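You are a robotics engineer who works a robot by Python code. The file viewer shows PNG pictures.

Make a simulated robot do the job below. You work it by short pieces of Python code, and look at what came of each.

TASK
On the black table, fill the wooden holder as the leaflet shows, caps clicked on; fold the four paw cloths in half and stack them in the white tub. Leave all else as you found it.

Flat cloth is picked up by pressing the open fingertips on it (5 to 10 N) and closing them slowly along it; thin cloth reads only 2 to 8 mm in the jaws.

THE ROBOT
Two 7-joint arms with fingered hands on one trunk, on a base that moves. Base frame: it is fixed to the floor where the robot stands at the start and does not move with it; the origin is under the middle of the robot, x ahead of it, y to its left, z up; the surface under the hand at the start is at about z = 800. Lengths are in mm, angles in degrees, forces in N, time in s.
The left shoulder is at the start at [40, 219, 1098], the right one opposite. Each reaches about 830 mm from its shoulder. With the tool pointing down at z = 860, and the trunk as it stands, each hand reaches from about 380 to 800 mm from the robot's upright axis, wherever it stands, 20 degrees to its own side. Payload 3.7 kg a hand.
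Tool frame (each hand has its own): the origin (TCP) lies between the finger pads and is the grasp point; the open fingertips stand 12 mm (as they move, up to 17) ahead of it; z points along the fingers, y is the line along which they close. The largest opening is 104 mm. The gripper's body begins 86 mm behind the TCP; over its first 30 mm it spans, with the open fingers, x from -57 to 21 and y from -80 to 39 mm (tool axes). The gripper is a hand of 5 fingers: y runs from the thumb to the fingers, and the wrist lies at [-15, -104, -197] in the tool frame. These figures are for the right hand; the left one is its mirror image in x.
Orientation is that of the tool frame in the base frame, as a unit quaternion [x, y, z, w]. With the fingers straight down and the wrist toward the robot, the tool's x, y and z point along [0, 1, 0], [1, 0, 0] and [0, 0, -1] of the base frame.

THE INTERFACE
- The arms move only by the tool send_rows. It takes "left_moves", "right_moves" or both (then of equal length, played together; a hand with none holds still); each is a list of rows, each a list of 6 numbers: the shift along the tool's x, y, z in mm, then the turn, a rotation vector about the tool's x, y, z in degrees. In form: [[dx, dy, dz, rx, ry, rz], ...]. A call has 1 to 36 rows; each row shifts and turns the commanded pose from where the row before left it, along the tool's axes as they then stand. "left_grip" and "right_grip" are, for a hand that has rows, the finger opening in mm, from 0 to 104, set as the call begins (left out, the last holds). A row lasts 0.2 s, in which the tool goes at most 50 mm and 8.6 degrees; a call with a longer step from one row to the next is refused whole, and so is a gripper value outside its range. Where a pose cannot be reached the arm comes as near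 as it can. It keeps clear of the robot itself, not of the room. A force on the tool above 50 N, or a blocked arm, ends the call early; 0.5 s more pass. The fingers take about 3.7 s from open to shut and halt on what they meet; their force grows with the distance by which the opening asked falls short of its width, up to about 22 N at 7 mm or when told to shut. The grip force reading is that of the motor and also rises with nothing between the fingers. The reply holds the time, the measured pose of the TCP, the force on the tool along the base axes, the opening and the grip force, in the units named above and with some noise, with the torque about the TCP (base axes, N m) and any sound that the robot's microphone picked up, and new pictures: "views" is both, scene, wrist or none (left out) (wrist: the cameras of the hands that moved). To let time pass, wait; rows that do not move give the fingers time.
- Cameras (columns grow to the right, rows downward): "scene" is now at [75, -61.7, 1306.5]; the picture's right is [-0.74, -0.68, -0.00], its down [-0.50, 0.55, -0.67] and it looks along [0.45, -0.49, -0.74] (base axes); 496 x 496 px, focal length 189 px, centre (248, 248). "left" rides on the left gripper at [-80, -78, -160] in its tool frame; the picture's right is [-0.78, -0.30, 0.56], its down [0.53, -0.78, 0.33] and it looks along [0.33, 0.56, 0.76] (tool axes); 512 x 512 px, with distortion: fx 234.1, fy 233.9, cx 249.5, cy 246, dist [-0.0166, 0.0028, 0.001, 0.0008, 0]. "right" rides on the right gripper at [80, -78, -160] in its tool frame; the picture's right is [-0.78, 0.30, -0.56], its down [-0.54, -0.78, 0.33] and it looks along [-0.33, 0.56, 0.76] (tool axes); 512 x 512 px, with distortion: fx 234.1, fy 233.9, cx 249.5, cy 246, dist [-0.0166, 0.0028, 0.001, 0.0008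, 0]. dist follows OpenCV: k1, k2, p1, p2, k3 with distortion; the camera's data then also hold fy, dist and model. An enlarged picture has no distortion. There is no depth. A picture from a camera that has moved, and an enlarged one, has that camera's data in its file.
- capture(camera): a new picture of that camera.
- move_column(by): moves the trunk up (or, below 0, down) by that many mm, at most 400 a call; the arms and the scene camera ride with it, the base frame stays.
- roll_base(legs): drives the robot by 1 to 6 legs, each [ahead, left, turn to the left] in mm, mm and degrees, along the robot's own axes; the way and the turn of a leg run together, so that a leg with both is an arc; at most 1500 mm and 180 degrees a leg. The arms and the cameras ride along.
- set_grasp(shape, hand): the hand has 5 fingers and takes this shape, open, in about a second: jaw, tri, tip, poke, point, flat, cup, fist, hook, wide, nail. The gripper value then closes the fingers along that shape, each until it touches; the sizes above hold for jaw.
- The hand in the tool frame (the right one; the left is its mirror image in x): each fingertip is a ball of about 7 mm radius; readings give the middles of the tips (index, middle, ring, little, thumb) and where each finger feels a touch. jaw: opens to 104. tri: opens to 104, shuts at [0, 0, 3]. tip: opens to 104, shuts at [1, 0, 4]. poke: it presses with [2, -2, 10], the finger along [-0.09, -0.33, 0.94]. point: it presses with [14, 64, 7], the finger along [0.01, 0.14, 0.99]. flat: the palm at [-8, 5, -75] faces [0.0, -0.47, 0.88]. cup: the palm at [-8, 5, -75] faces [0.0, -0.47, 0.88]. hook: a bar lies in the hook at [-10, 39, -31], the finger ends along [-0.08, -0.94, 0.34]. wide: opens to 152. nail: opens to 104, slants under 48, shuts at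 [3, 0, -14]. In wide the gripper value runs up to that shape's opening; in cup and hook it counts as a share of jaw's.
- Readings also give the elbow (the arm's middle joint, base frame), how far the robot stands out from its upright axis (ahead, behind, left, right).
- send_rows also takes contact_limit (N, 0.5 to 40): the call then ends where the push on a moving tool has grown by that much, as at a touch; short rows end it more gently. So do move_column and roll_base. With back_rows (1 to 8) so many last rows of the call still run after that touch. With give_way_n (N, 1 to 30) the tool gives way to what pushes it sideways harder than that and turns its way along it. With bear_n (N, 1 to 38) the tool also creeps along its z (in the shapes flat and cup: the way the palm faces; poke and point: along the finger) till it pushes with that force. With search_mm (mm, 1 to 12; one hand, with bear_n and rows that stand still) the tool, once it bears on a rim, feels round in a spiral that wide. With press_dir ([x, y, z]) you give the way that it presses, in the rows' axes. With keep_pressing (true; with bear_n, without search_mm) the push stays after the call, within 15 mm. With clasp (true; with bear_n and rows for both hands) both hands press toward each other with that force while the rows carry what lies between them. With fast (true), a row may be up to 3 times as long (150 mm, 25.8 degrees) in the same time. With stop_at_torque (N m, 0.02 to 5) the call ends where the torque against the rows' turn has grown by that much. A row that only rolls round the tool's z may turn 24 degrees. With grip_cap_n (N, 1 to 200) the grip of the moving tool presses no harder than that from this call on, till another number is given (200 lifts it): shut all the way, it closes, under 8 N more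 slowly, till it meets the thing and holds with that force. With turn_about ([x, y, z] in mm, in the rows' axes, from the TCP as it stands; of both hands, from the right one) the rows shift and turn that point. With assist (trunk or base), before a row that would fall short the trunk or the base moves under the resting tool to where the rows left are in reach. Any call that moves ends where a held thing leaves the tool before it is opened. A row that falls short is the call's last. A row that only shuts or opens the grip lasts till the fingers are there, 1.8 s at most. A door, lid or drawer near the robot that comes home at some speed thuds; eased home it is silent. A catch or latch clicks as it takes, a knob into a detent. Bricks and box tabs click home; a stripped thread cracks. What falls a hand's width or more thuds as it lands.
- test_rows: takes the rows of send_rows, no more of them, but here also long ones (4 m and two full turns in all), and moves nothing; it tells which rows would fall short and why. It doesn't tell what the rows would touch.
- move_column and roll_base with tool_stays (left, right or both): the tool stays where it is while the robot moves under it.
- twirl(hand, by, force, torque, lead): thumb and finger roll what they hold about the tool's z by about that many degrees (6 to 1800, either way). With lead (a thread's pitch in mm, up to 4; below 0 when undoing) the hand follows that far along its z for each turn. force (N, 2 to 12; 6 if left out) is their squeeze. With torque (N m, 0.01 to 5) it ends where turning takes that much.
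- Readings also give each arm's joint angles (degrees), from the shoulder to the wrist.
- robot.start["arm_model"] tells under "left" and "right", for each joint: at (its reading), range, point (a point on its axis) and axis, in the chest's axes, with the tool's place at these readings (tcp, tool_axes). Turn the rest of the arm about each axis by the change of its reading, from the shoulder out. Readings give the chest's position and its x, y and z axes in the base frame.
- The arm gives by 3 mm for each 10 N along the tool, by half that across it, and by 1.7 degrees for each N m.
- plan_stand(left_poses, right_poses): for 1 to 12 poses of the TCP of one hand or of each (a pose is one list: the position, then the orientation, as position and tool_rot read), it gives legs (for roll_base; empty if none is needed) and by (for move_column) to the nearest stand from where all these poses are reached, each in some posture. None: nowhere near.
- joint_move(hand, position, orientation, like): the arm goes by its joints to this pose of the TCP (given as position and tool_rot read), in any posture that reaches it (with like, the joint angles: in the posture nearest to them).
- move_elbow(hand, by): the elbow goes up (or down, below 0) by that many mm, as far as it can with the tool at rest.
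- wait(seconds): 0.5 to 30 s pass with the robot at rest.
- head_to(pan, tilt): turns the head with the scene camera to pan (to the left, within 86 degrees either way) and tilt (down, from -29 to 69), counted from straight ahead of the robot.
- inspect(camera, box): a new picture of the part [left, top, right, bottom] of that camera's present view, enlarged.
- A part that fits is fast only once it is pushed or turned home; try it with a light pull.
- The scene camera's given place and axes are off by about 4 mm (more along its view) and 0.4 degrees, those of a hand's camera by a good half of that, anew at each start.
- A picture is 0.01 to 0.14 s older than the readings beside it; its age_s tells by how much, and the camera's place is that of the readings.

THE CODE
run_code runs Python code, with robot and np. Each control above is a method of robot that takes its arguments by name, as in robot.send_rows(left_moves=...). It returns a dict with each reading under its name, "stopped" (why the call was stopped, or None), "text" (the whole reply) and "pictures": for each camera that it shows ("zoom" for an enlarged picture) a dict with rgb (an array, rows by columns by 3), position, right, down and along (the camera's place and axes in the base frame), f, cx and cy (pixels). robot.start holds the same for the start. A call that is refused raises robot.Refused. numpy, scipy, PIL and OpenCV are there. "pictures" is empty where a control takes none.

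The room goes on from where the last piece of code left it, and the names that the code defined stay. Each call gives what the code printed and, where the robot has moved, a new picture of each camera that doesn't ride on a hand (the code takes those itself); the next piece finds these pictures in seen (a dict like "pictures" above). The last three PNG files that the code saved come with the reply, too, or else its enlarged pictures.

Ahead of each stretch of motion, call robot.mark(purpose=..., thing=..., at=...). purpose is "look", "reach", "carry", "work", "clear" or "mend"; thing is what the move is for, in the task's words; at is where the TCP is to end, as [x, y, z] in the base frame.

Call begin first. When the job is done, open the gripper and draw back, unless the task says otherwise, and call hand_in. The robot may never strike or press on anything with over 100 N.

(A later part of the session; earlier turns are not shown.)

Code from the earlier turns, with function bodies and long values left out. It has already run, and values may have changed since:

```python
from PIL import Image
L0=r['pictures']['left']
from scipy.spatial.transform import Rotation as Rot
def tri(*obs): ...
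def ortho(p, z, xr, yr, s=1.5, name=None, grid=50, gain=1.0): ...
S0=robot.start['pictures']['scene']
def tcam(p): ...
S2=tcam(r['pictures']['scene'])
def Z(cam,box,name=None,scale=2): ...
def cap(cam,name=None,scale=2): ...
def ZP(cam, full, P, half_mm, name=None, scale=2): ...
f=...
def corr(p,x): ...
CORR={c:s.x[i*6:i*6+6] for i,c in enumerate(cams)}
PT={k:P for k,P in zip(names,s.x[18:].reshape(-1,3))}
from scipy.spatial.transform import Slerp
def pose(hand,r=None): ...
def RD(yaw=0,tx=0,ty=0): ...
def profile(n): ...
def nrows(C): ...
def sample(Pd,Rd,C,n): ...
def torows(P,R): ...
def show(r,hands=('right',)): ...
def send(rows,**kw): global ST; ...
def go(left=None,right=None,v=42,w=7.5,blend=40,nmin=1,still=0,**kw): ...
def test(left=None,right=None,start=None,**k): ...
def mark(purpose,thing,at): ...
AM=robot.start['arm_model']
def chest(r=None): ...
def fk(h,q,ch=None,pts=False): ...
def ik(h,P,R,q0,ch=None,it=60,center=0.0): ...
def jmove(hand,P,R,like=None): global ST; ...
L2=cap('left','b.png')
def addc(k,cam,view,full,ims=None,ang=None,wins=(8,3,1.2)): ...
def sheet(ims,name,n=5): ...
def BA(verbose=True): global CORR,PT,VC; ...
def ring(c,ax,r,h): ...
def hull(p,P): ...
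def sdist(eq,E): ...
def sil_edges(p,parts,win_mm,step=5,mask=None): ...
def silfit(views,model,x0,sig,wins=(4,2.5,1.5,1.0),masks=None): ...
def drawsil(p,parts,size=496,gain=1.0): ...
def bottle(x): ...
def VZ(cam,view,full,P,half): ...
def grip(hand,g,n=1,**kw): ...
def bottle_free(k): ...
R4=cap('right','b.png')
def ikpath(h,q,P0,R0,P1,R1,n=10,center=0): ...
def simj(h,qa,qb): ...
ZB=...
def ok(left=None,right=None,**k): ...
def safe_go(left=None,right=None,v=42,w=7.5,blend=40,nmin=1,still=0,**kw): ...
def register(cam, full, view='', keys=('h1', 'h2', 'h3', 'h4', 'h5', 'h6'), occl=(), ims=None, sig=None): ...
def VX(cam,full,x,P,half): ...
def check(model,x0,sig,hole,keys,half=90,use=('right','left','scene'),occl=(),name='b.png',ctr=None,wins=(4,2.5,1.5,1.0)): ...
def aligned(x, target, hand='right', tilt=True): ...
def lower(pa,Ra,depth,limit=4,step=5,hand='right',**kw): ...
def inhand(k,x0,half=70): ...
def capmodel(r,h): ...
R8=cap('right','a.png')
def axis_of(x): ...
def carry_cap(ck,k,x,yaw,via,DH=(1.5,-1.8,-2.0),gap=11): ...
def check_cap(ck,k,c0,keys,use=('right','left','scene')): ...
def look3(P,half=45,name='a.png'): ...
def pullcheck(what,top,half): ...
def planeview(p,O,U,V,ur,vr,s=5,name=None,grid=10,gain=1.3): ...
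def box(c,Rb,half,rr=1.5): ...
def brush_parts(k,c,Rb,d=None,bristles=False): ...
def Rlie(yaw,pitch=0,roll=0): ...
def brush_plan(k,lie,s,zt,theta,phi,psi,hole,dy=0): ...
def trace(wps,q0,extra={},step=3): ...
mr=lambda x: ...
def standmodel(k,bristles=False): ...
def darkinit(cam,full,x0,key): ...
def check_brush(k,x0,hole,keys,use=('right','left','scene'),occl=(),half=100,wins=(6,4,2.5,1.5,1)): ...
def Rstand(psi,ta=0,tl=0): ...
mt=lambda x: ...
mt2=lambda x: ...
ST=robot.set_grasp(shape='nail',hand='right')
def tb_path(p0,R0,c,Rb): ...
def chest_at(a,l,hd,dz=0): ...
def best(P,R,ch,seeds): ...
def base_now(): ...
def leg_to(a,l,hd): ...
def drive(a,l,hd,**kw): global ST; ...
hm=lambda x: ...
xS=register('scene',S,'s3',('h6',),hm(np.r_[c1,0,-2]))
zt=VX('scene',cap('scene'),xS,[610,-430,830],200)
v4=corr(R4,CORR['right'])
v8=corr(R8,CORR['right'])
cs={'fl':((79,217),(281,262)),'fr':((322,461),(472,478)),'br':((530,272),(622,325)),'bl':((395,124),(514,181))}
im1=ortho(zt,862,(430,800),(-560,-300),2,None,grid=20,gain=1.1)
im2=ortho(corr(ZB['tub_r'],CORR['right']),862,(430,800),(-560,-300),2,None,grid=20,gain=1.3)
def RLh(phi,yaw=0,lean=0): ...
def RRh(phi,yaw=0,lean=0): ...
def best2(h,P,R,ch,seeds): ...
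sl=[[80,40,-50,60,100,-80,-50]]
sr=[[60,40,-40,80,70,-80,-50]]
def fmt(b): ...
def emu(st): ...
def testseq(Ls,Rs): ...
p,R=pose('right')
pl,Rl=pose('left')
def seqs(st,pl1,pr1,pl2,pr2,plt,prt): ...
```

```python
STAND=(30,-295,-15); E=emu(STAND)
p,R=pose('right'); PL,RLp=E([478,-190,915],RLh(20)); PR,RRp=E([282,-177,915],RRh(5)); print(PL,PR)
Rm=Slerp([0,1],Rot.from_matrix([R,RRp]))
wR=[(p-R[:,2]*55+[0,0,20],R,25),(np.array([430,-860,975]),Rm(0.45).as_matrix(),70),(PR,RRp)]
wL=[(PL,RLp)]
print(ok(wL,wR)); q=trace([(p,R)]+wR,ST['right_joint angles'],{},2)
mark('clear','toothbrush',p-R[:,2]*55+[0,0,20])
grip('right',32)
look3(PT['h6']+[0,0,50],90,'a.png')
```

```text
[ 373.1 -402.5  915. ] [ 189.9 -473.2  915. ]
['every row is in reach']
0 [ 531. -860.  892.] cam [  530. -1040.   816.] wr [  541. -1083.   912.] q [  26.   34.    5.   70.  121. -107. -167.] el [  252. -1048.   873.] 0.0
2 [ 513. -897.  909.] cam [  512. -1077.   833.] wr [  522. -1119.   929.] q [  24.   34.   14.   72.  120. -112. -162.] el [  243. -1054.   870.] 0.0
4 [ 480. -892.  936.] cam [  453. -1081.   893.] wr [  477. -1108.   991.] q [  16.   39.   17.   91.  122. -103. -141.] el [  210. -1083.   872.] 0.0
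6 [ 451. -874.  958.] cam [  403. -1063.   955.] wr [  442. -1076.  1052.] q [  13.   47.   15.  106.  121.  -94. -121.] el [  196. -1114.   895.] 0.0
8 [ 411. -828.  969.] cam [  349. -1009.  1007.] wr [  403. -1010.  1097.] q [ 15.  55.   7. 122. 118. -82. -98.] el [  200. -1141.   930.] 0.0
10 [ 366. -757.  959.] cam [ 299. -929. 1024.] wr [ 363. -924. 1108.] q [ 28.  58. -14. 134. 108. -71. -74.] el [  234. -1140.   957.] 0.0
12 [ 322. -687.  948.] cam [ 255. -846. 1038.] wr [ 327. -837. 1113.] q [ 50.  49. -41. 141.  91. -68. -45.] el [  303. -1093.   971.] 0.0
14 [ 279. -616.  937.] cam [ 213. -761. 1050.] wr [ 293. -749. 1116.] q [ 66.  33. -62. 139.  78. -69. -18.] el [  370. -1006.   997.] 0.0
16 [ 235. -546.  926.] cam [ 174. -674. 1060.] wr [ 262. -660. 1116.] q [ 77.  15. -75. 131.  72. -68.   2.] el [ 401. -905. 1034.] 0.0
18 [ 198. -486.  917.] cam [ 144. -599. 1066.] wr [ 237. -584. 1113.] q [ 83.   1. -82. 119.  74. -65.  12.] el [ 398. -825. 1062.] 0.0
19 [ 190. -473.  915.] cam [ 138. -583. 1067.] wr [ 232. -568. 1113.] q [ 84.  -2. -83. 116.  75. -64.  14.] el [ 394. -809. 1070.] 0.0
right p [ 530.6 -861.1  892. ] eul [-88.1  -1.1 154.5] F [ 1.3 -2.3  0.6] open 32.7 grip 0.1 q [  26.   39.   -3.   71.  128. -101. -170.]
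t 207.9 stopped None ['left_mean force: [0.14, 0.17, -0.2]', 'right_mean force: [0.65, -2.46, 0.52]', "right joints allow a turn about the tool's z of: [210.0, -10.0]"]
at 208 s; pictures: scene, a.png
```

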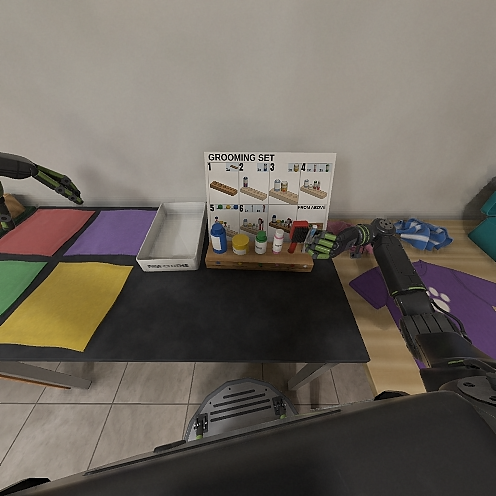

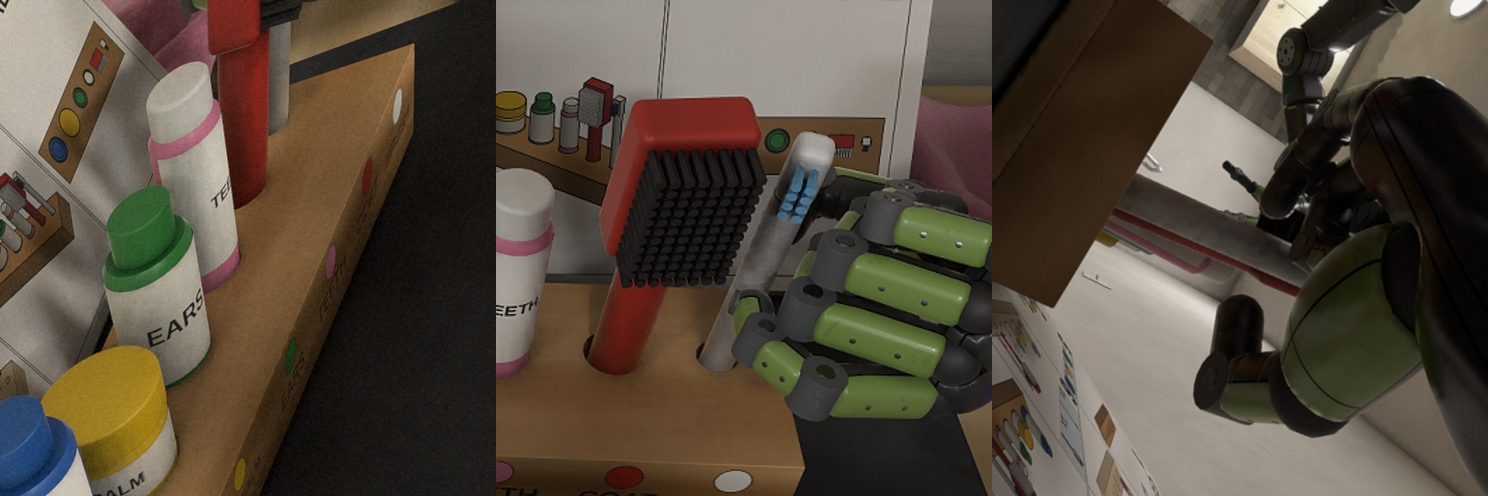

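```python
p,R=pose('right')
wR=[(p-R[:,2]*22+R[:,1]*4+[0,0,2],R,8),(p-R[:,2]*58+R[:,1]*5+[0,0,20],R,22),(np.array([425,-865,978]),Rm(0.45).as_matrix(),70),(PR,RRp)]
mark('reach','yellow paw cloth',[282,-177,810])
safe_go(left=wL,right=wR,v=40,w=7.5)
Z('scene',[195,195,325,285],'a.png')
drive(*STAND)
r=robot.head_to(pan=15,tilt=55); ST=r
```

```text
left p [ 373.1 -401.9  914.5] eul [ 20.   -0.1 -65.3] F [ 0.   0.2 -0.9] open 103.7 grip 0.1 q [ 64.  75. -59. 129.  88. -57. -30.]
right p [ 189.9 -472.9  914.4] eul [ -5.1   0.3 115. ] F [ 0.2 -0.  -0.4] open 32.7 grip 0.1 q [ 70.  -5. -74. 116.  68. -79.   8.]
t 212.6 stopped None ["left joints allow a turn about the tool's z of: [190.0, -40.0]", "right joints allow a turn about the tool's z of: [50.0, -90.0]"]
left p [ 480.1 -189.3  914.8] eul [ 20.   -0.2 -90.3] F [ 0.2 -0.2 -0.8] open 103.7 grip 0.2 q [ 64.  75. -59. 129.  88. -57. -30.]
right p [ 283.6 -177.   914.4] eul [-5.2  0.3 90. ] F [ 0.2 -0.3 -0.3] open 32.7 grip 0.1 q [ 70.  -5. -74. 116.  68. -79.   8.]
t 215.7 stopped None []
leg [  1.6 394.9 -24.9] base [  32.  -297.1] -14.799999999999997 elbows [ 293.   171.9 1065.1] [ 312.8 -550.1  996. ] [460.0, 380.0, 600.0, 280.0]
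at 217 s; pictures: scene, a.png
```

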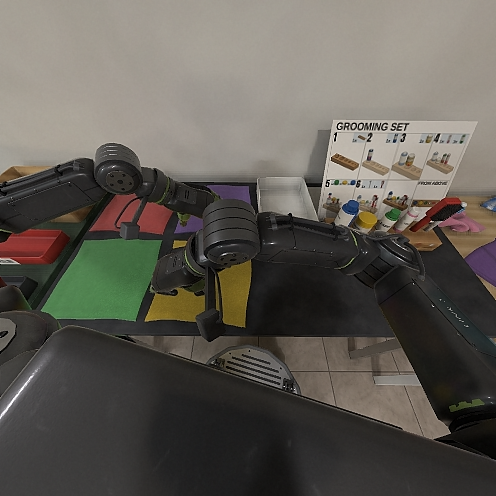

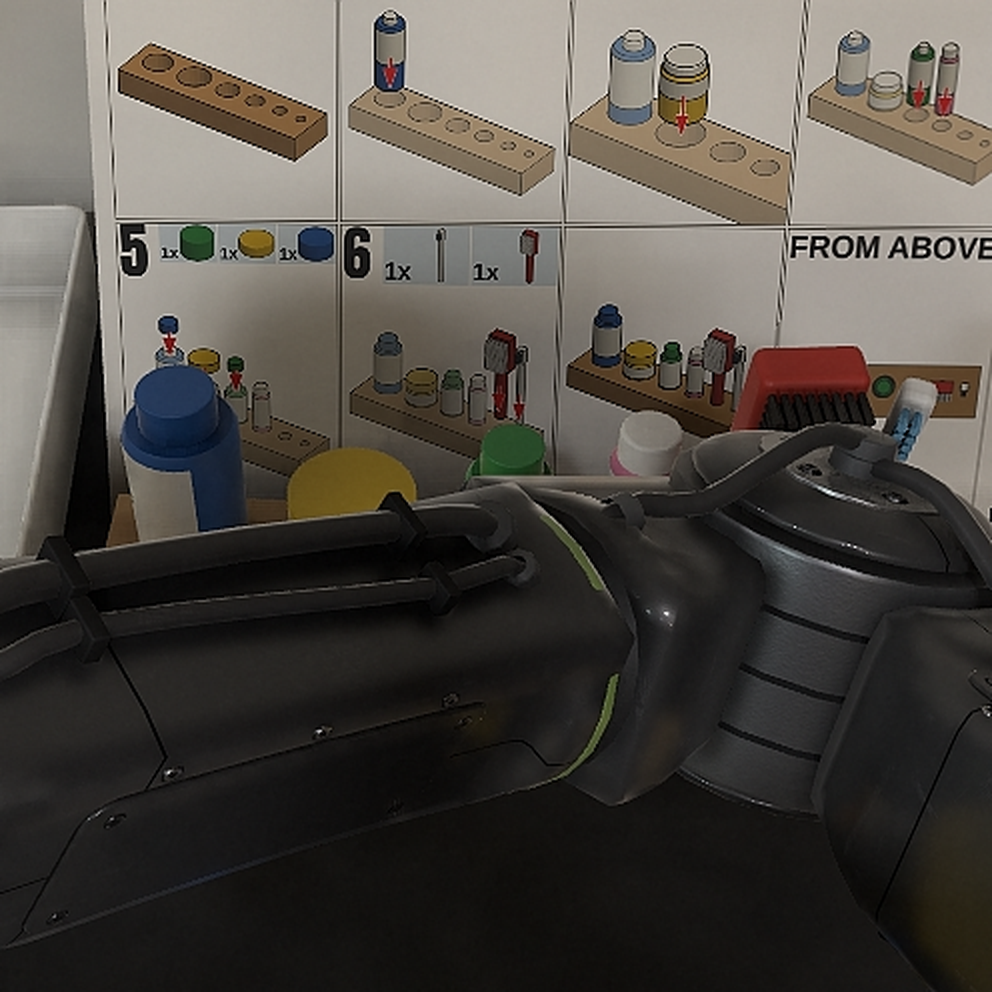

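```python
ST=robot.set_grasp(shape='tip',hand='left'); ST=robot.set_grasp(shape='tip',hand='right'); print(ST['left_fingertips'],ST['right_fingertips'])
Lc=corr(cap('left','a.png'),CORR['left']); Rc=corr(cap('right','b.png'),CORR['right']); Sc=corr(cap('scene'),CORR['scene'])
Image.fromarray(np.hstack([ortho(v,799,(210,560),(-360,-10),1.3,None,gain=1.3) for v in(Lc,Rc,Sc)])).save('c.png')
```

```text
[[-1.1, 58.2, 2.2], [9.3, -3.7, -47.0], [25.2, -7.7, -54.6], [35.2, -8.9, -62.0], [-0.6, -60.5, 2.0]] [[-0.4, 58.1, 2.4], [-9.2, -3.9, -46.6], [-25.7, -7.4, -55.9], [-36.1, -8.8, -62.0], [2.0, -58.1, 2.4]]
at 219 s; pictures: scene, a.png, b.png, c.png
```

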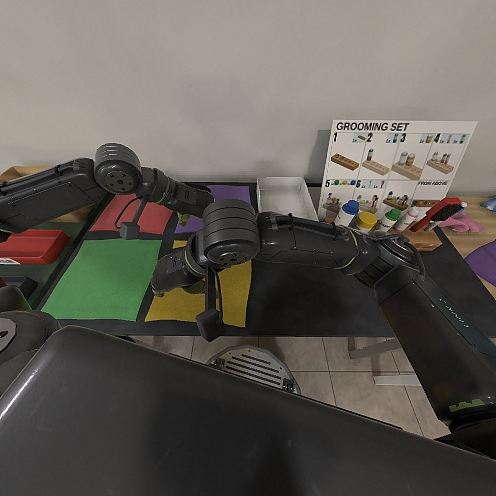

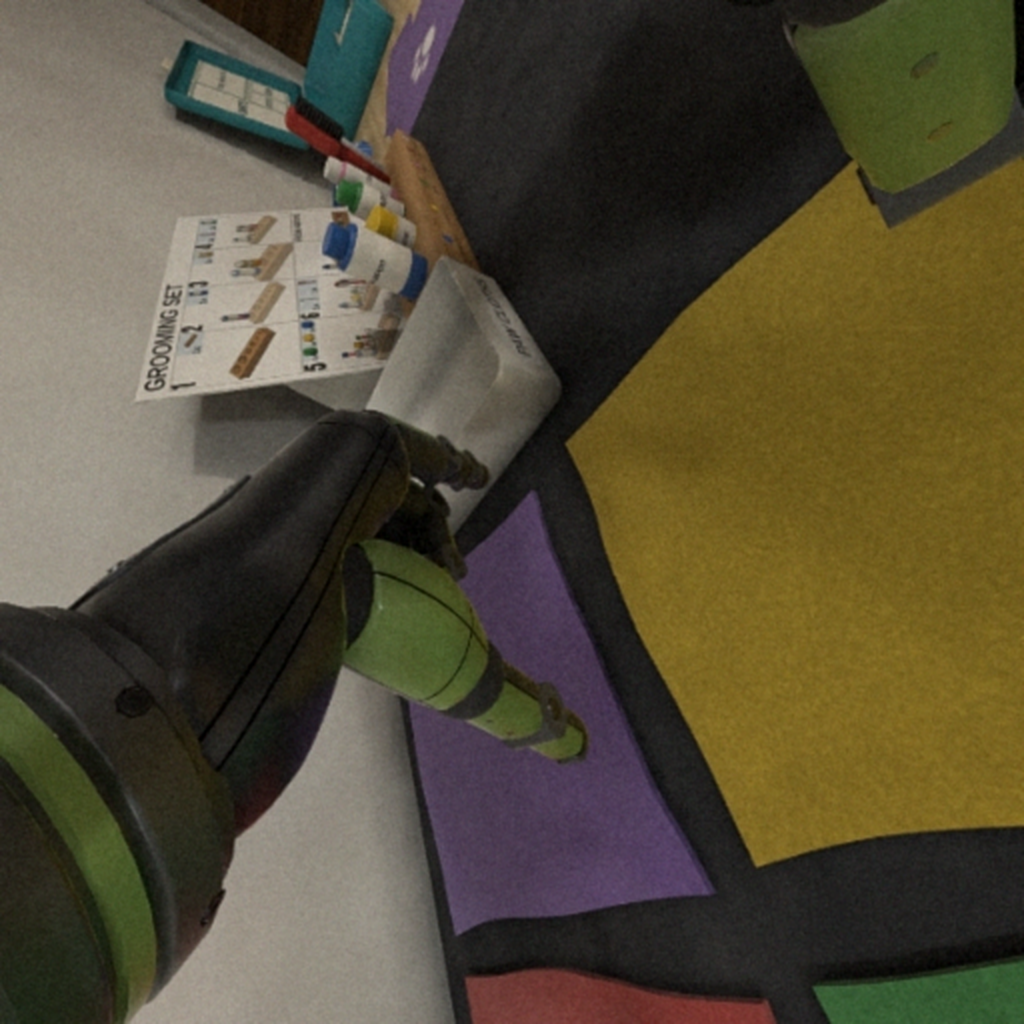

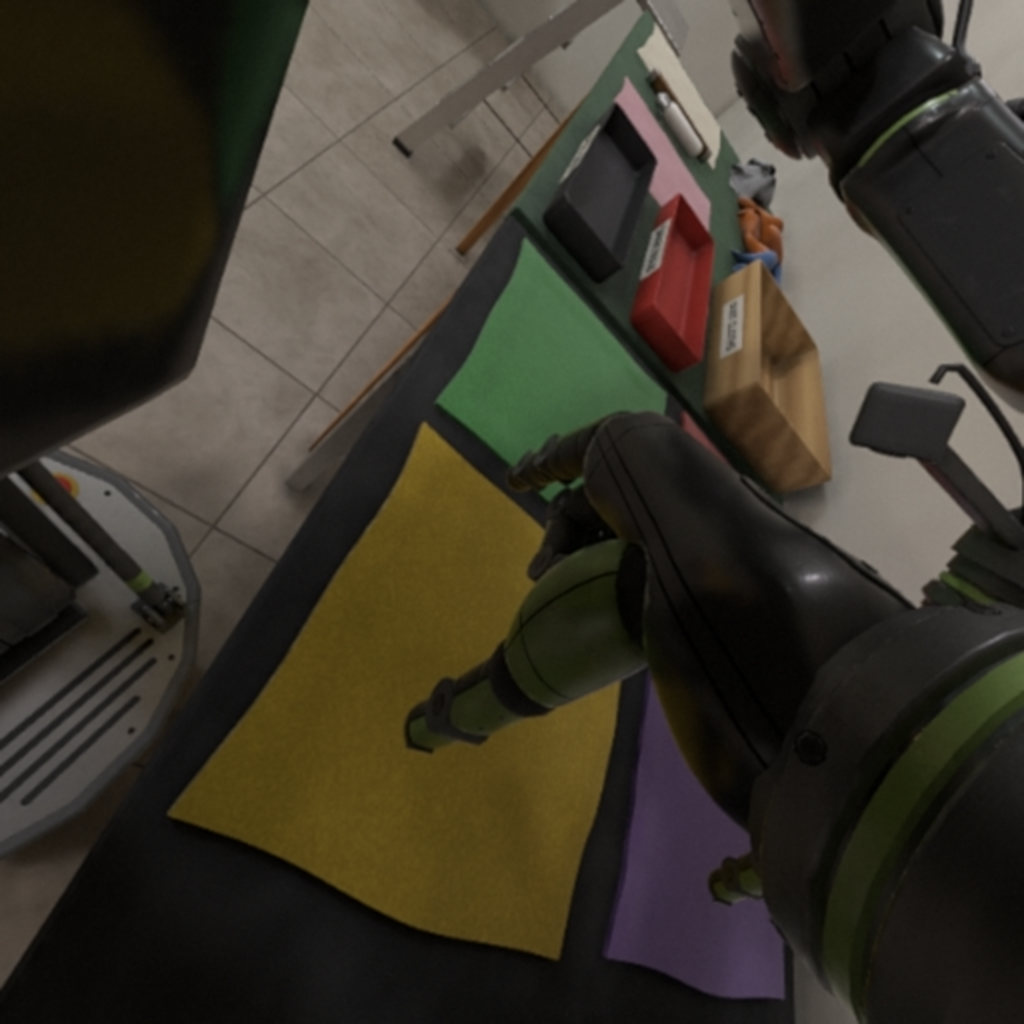

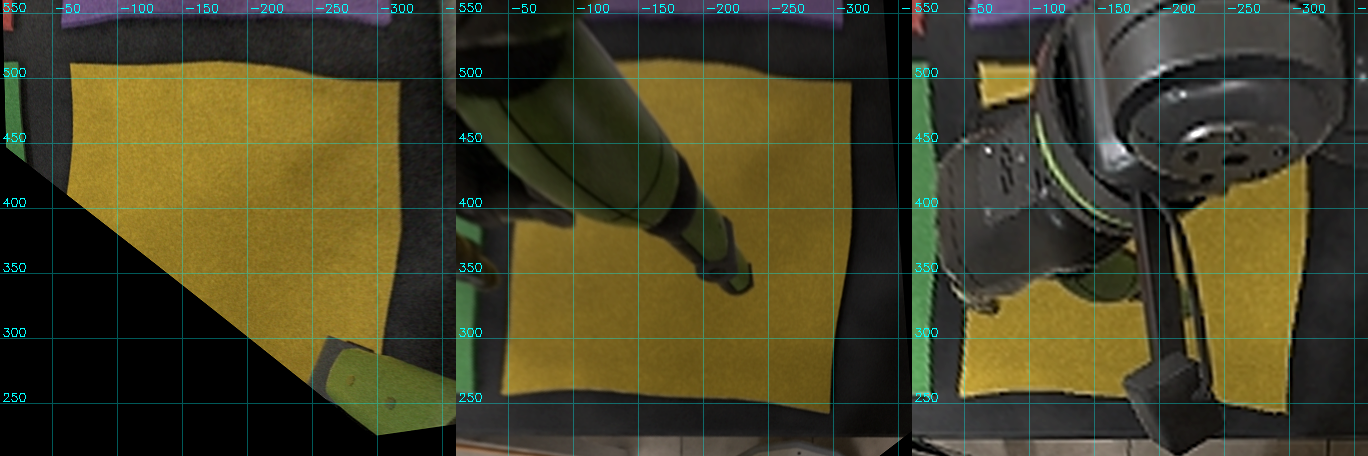

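```python
def both(rowsL,rowsR,**kw): return send({'left_moves':rowsL,'right_moves':rowsR},**kw)
STILL=lambda n:[[0.]*6]*n
def pinch(pf,pn,tl,tr,yaw,op=44,zf=817,press=7):
    safe_go(left=[(np.r_[pf,zf],RLh(tl,yaw))],right=[(np.r_[pn,zf],RRh(tr,yaw))],v=22,nmin=11,left_grip=op,right_grip=op)
    both(STILL(7),STILL(7),bear_n=press)
mark('reach','yellow paw cloth',[282,-173.5,811])
pinch([482,-191],[282,-173.5],20,5,-4.5)
print(ST['left_fingertips'],ST['right_fingertips'])
def hands(name='a.png',half=90):
    ims=[]
    for h in('left','right'):
        full=cap(h); ims.append(ZP(h,corr(full,CORR[h]),pose(h)[0]-[0,0,10],half)['rgb'])
    sheet(ims,name,2)
hands()
```

```text
left p [ 481.2 -191.6  817.4] eul [ 20.2  -0.2 -94.4] F [ 0.5 -0.4 -0.5] open 42.2 grip 0.0 q [ 52.  74. -66. 124.  80. -44. -40.]
right p [ 282.7 -174.2  816.5] eul [-5.  -0.1 85.5] F [ 0.2 -0.2  0. ] open 44.1 grip 0.0 q [ 68.  -1. -92. 115.  55. -63.  16.]
t 222.0 stopped None ["left joints allow a turn about the tool's z of: [200.0, -80.0]", "right joints allow a turn about the tool's z of: [40.0, -90.0]"]
left p [ 483.3 -192.2  811.8] eul [ 20.3  -0.1 -94.5] F [-3.1  0.7  6. ] open 43.7 grip 0.1 q [ 52.  73. -66. 123.  80. -43. -40.]
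right p [ 282.  -173.9  812.1] eul [-5.2 -0.3 85.8] F [ 0.2 -2.1  7.6] open 42.6 grip 0.0 q [ 68.  -1. -92. 115.  55. -63.  15.]
t 223.9 stopped None ['left_mean force: [-1.82, 0.93, 3.88]', 'right_mean force: [-0.15, -1.1, 5.54]', "left joints allow a turn about the tool's z of: [200.0, -80.0]", "right joints allow a turn about the tool's z of: [50.0, -90.0]"]
[[1.0, 28.6, 4.1], [9.3, -3.7, -47.0], [25.2, -7.7, -54.6], [36.0, -7.9, -61.9], [-0.4, -29.4, 2.6]] [[-0.6, 27.5, 3.3], [-9.2, -3.9, -46.6], [-24.7, -6.8, -55.5], [-35.1, -8.8, -61.6], [-0.2, -29.8, 3.0]]
at 224 s; pictures: scene, a.png
```

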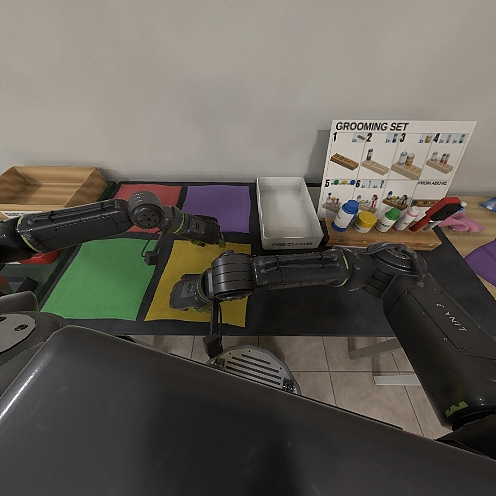

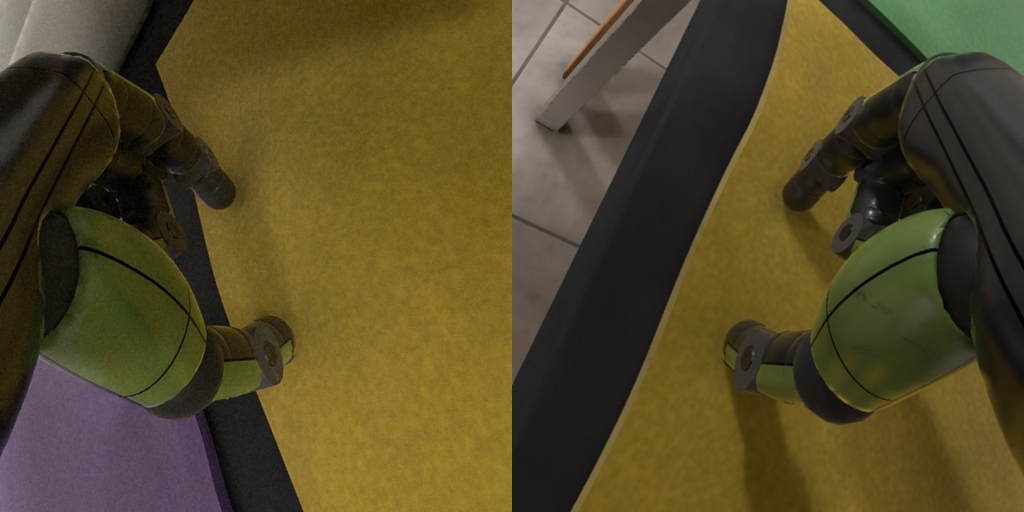

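```python
mark('work','yellow paw cloth: pinch its middle line',[282,-173.5,811])
both(STILL(9),STILL(9),left_grip=0,right_grip=0,bear_n=7,grip_cap_n=16)
print(ST['left_fingertips'],ST['right_fingertips'])
hands(); Z('scene',[130,200,280,350],'b.png')
```

```text
left p [ 483.7 -193.6  811.6] eul [ 20.4  -0.4 -94.5] F [-2.3 -1.7  6.5] open 3.0 grip 15.7 q [ 51.  73. -66. 123.  80. -43. -40.]
right p [ 282.8 -174.5  810.2] eul [-5.3 -0.1 85.5] F [ 1.8 -1.1  8.1] open 16.0 grip 16.0 q [ 68.  -1. -92. 115.  54. -63.  15.]
t 228.0 stopped None ['left_mean force: [-2.21, 1.06, 7.22]', 'right_mean force: [0.93, -1.7, 7.5]', "left joints allow a turn about the tool's z of: [200.0, -80.0]", "right joints allow a turn about the tool's z of: [50.0, -90.0]"]
[[-3.0, 0.5, 2.1], [8.6, -1.7, -59.1], [25.1, -4.9, -65.4], [36.9, -5.1, -69.3], [1.7, -15.4, 3.6]] [[2.0, 10.4, 2.4], [-8.2, -2.2, -58.3], [-24.9, -4.1, -66.1], [-36.7, -6.2, -70.6], [0.9, -6.4, 0.4]]
at 228 s; pictures: scene, a.png, b.png
```

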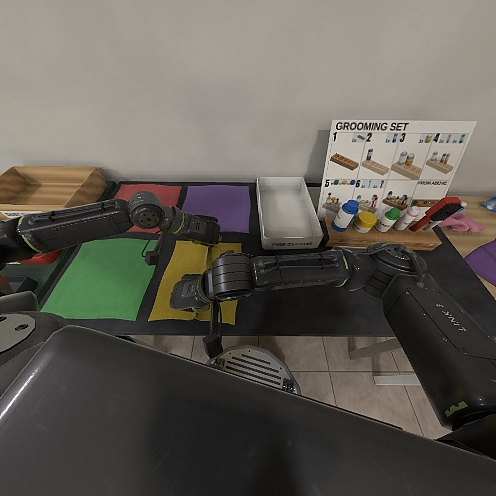

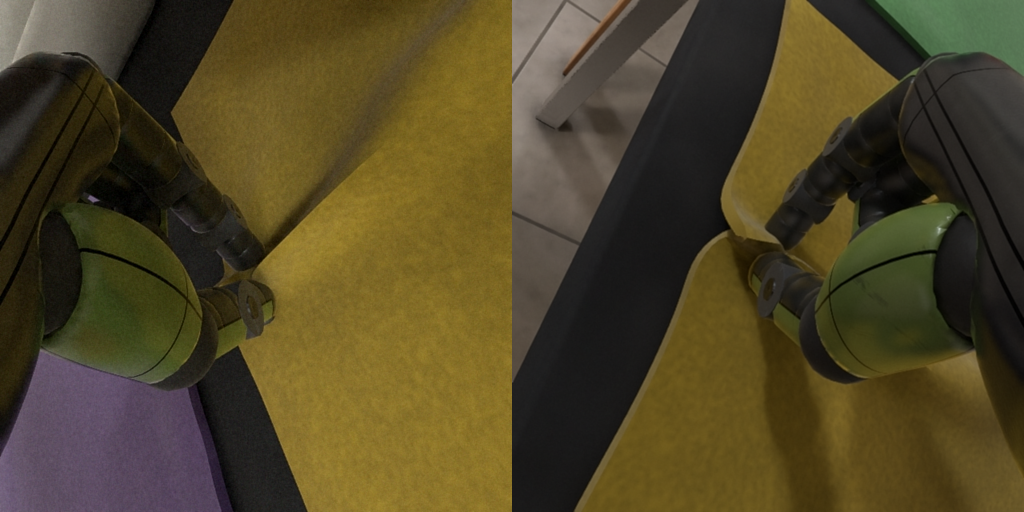

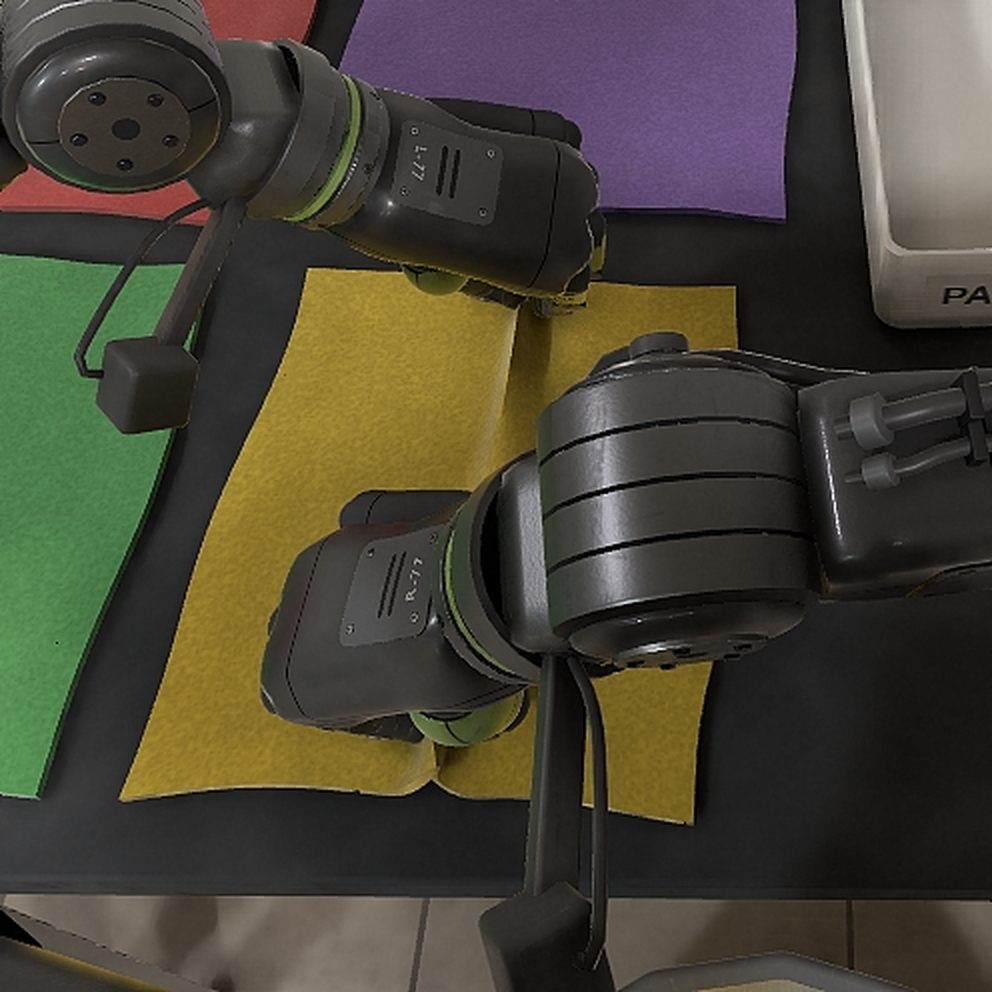

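```python
print(ST['text'])
print(pose('left'),pose('right'))
cap('scene','s.png')
hands('h.png',120)
```

```text
clock: 228.0
left_position: [388.3, -347.4, 811.6]
left_tool_rot: [0.962, -0.208, 0.172, 0.041]
left_wrist_force: [-2.7, -0.8, 6.5]
left_mean force: [-2.21, 1.06, 7.22]
left_wrist_torque: [-0.06, 0.02, 0.04]
left_opening: 3.0
left_finger_force: 15.7
left_shape: tip
left_fingertips: [[-3.0, 0.5, 2.1], [8.6, -1.7, -59.1], [25.1, -4.9, -65.4], [36.9, -5.1, -69.3], [1.7, -15.4, 3.6]]
left_joint angles: [51.3, 73.1, -66.3, 123.4, 79.6, -43.0, -40.5]
left_elbow: [330.9, 57.9, 1035.0]
right_position: [206.1, -260.7, 810.2]
right_tool_rot: [0.212, 0.976, -0.009, 0.045]
right_wrist_force: [1.3, -1.6, 8.1]
right_mean force: [0.93, -1.7, 7.5]
right_wrist_torque: [0.06, -0.02, -0.03]
right_opening: 16.0
right_finger_force: 16.0
right_shape: tip
right_fingertips: [[2.0, 10.4, 2.4], [-8.2, -2.2, -58.3], [-24.9, -4.1, -66.1], [-36.7, -6.2, -70.6], [0.9, -6.4, 0.4]]
right_joint angles: [67.6, -1.3, -92.2, 114.6, 54.4, -62.9, 15.3]
right_elbow: [90.1, -638.7, 976.1]
left joints allow a turn about the tool's z of: [200.0, -80.0]
right joints allow a turn about the tool's z of: [50.0, -90.0]
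trunk travel left (down, up): [-335.0, 136.0]
robot x, y, heading: [-71.5, -290.0, -34.8]
stands out: [450.0, 380.0, 590.0, 270.0]
chest position: [-71.9, -290.1, 1096.9]
chest axes: [[0.8197, -0.5728, 0.0001], [0.5728, 0.8197, -0.001], [0.0005, 0.0009, 1.0]]
head pan, tilt: [15.0, 55.0]
(array([ 483.7, -193.6,  811.6]), array([[ 0.9, -0.1,  0.3],
       [-0.1, -1. , -0. ],
       [ 0.3,  0. , -0.9]])) (array([ 282.8, -174.5,  810.2]), array([[-1. ,  0.1,  0.1],
       [ 0.1,  1. , -0. ],
       [-0.1,  0. , -1. ]]))
at 228 s; pictures: s.png, h.png
```

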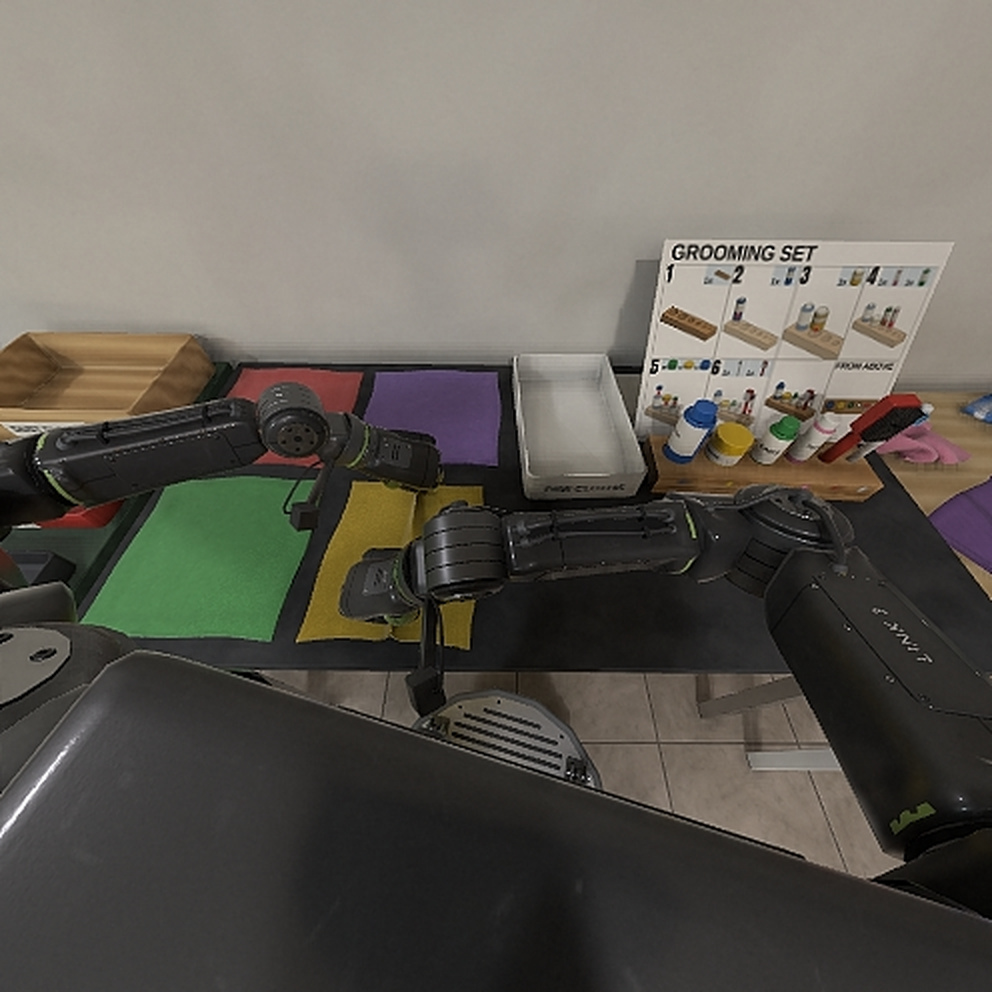

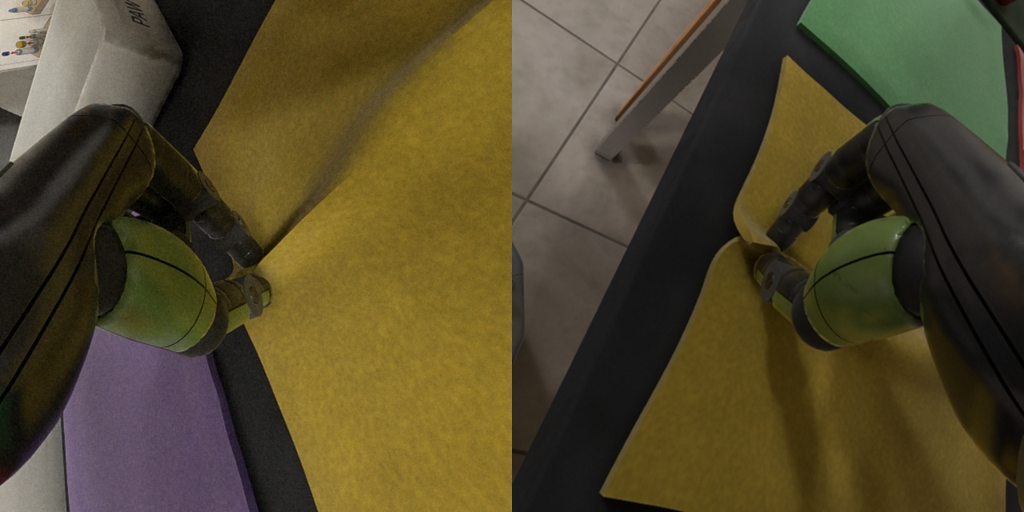

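```python
pl,Rl=pose('left'); pr,Rr=pose('right')
mark('work','yellow paw cloth (fold in half)',[pl[0],pl[1],870])
safe_go(left=[([pl[0]-0.5,pl[1],870],RLh(20,-4.5))],right=[([pr[0]+0.5,pr[1],869],RRh(5,-4.5))],v=12)
cap('scene','s.png'); hands('h.png',120)
```

```text
left p [ 484.9 -191.9  866.5] eul [ 19.6   0.4 -94.4] F [-0.8 -0.3 -0.8] open 0.0 grip 16.4 q [ 58.  74. -62. 126.  86. -52. -38.]
right p [ 284.3 -174.4  865. ] eul [-5.   0.1 85.6] F [ 0.9 -0.3 -0.3] open 15.2 grip 16.1 q [ 77.  -3. -88. 117.  63. -64.  19.]
t 229.9 stopped None ["left joints allow a turn about the tool's z of: [200.0, -60.0]", "right joints allow a turn about the tool's z of: [50.0, -90.0]"]
at 230 s; pictures: scene, s.png, h.png
```

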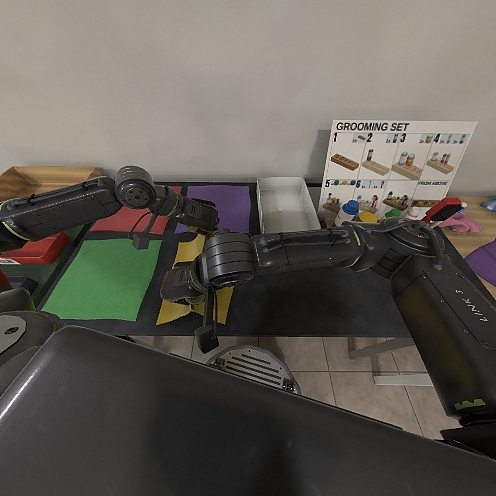

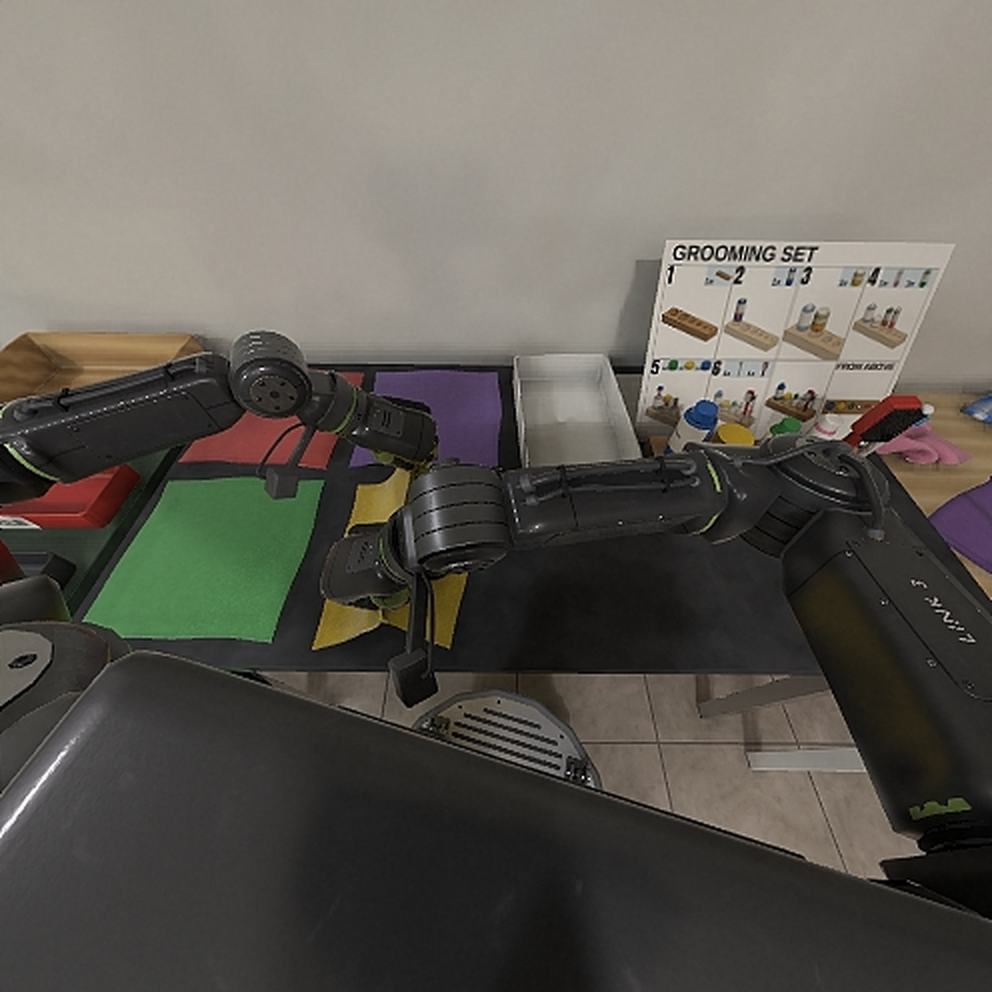

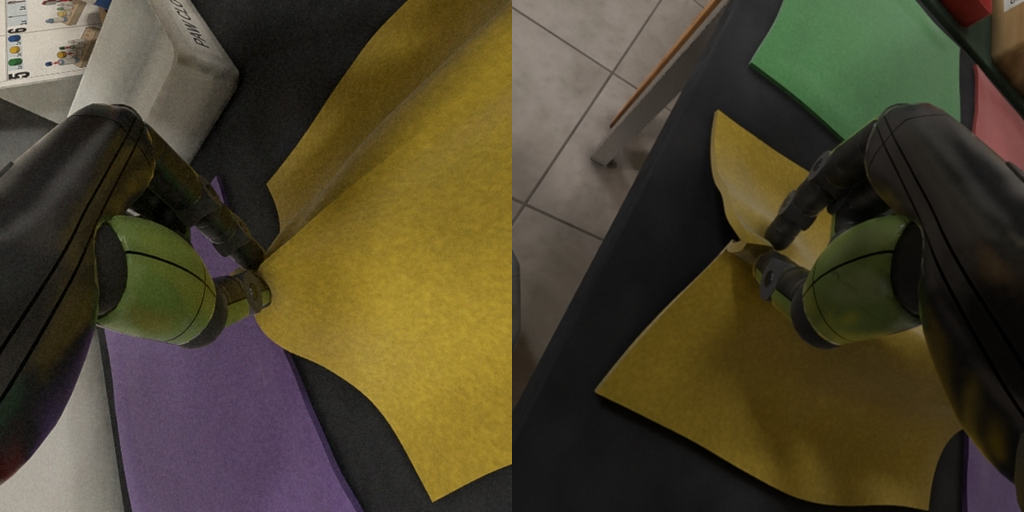

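```python
def pr_pose(x):
    # x = [a,l,z,yaw,sep,tl,tr,dz]
    u=np.array([np.cos(np.radians(x[3])),np.sin(np.radians(x[3])),0])
    c=np.array(x[:3],float)
    return (c+u*x[4]/2+[0,0,x[7]/2],RLh(x[5],x[3])),(c-u*x[4]/2-[0,0,x[7]/2],RRh(x[6],x[3]))
def pr_now():
    (pl,Rl),(pr,Rr)=pose('left'),pose('right'); d=pl-pr
    return np.array([*((pl+pr)/2),np.degrees(np.arctan2(d[1],d[0])),np.hypot(d[0],d[1]),np.degrees(np.arctan2(Rl[0,2],-Rl[2,2])),np.degrees(np.arctan2(Rr[0,2],-Rr[2,2])),d[2]])
print(pr_now())
```

```text
[ 384.6 -183.2  865.7   -5.   201.4   19.6    4.9    1.5]
at 230 s; pictures: none, as the robot has not moved
```

```python
def pair_plan(wps,v=35,w=6,blend=40,nmin=1,start=None):
    X=[np.array(pr_now() if start is None else start,float)]+[np.array(x[:8],float) for x in wps]
    B=[0]+[(x[8] if len(x)>8 else blend) for x in wps]
    L=[max(np.linalg.norm(X[i+1][:3]-X[i][:3]),1e-3) for i in range(len(X)-1)]
    def lin(t):
        i=min(int(t),len(X)-2); return X[i]+(X[i+1]-X[i])*(t-i)
    cs=[(i,min(B[i]/L[i-1],0.5 if i>1 else 0.8),min(B[i]/L[i],0.5 if i<len(X)-2 else 0.8)) for i in range(1,len(X)-1)]
    D=[]
    for t in np.linspace(0,len(X)-1,200*(len(X)-1)+1):
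        x=lin(t)
        for i,u,vv in cs:
            if u>0 and i-u<t<i+vv:
                s=0.5*(t-(i-u))/u if t<i else 0.5+0.5*(t-i)/vv
                x=(1-s)**2*lin(i-u)+2*s*(1-s)*X[i]+s*s*lin(i+vv)
        D.append(x)
    D=np.array(D); PP=[pr_pose(x) for x in D]
    PL=np.array([p[0][0] for p in PP]); PR=np.array([p[1][0] for p in PP])
    d=np.maximum.reduce([np.linalg.norm(np.diff(PL,axis=0),axis=1)/v,np.linalg.norm(np.diff(PR,axis=0),axis=1)/v,np.abs(np.diff(D[:,[3,5,6]],axis=0)).max(1)*1.2/w])
    C=np.r_[0,np.cumsum(d+1e-9)]; n=max(nrows(C),nmin)
    s=np.r_[0,np.cumsum(profile(n))]; s=s/s[-1]*C[-1]
    Xs=np.stack([np.interp(s,C,D[:,k]) for k in range(8)],1); PP=[pr_pose(x) for x in Xs]
    rows={}
    for k,h in enumerate(('left','right')):
        P=np.array([p[k][0] for p in PP]); R=np.array([p[k][1] for p in PP])
        if start is None: P[0],R[0]=pose(h)
        rows[h+'_moves']=torows(P,R)
    return rows
def pair_test(wps,**k):
    rows=pair_plan(wps,**k); t=robot.test_rows(**rows)['text'].split('\n')
    return len(rows['left_moves']),[x[:400] for x in t if 'fingertips' not in x]
def pair_go(wps,v=35,w=6,blend=40,nmin=1,still=0,**kw):
    n,t=pair_test(wps,v=v,w=w,blend=blend,nmin=nmin)
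    if not t[0].startswith('every row'): print('NOT RUN',t); raise RuntimeError('reach')
    rows=pair_plan(wps,v=v,w=w,blend=blend,nmin=nmin)
    for k in rows: rows[k]+=[[0.]*6]*still
    return send(rows,**kw)
W=[[388,-183,950,-4.5,200,20,5,0,40],[627,-300,957,2.5,199,27,18,0]]
print(pair_test(W))
W2=W+[[627,-385,915,2.5,199,27,18,0],[626,-470,826,2.5,199,27,18,0]]
print(pair_test(W2,v=45))
```

```text
(12, ['every row is in reach'])
(15, ['every row is in reach'])
at 230 s; pictures: scene
```

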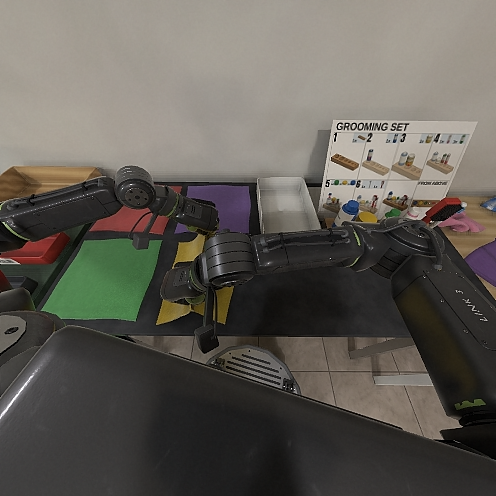

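```python
mark('carry','yellow paw cloth, folded, to the white tub',[727,-296,957])
pair_go([[388,-183,950,-4.5,200,20,6,0,40],[627,-300,957,2.5,199,27,22,0]],v=35)
cap('scene','s.png'); hands('h.png',150)
```

```text
left p [ 726.5 -295.2  955.7] eul [ 26.8   0.1 -87.7] F [-0.5  0.  -1. ] open 0.0 grip 16.1 q [ 79.  34. -60.  68.  81. -64. -53.]
right p [ 527.5 -305.1  957. ] eul [-21.7   0.2  92.5] F [ 0.7 -0.9  0. ] open 15.2 grip 16.6 q [ 89.  13. -80.  87.  94. -58. -42.]
t 232.8 stopped None ["left joints allow a turn about the tool's z of: [50.0, -70.0]", "right joints allow a turn about the tool's z of: [200.0, -110.0]"]
at 233 s; pictures: scene, s.png, h.png
```

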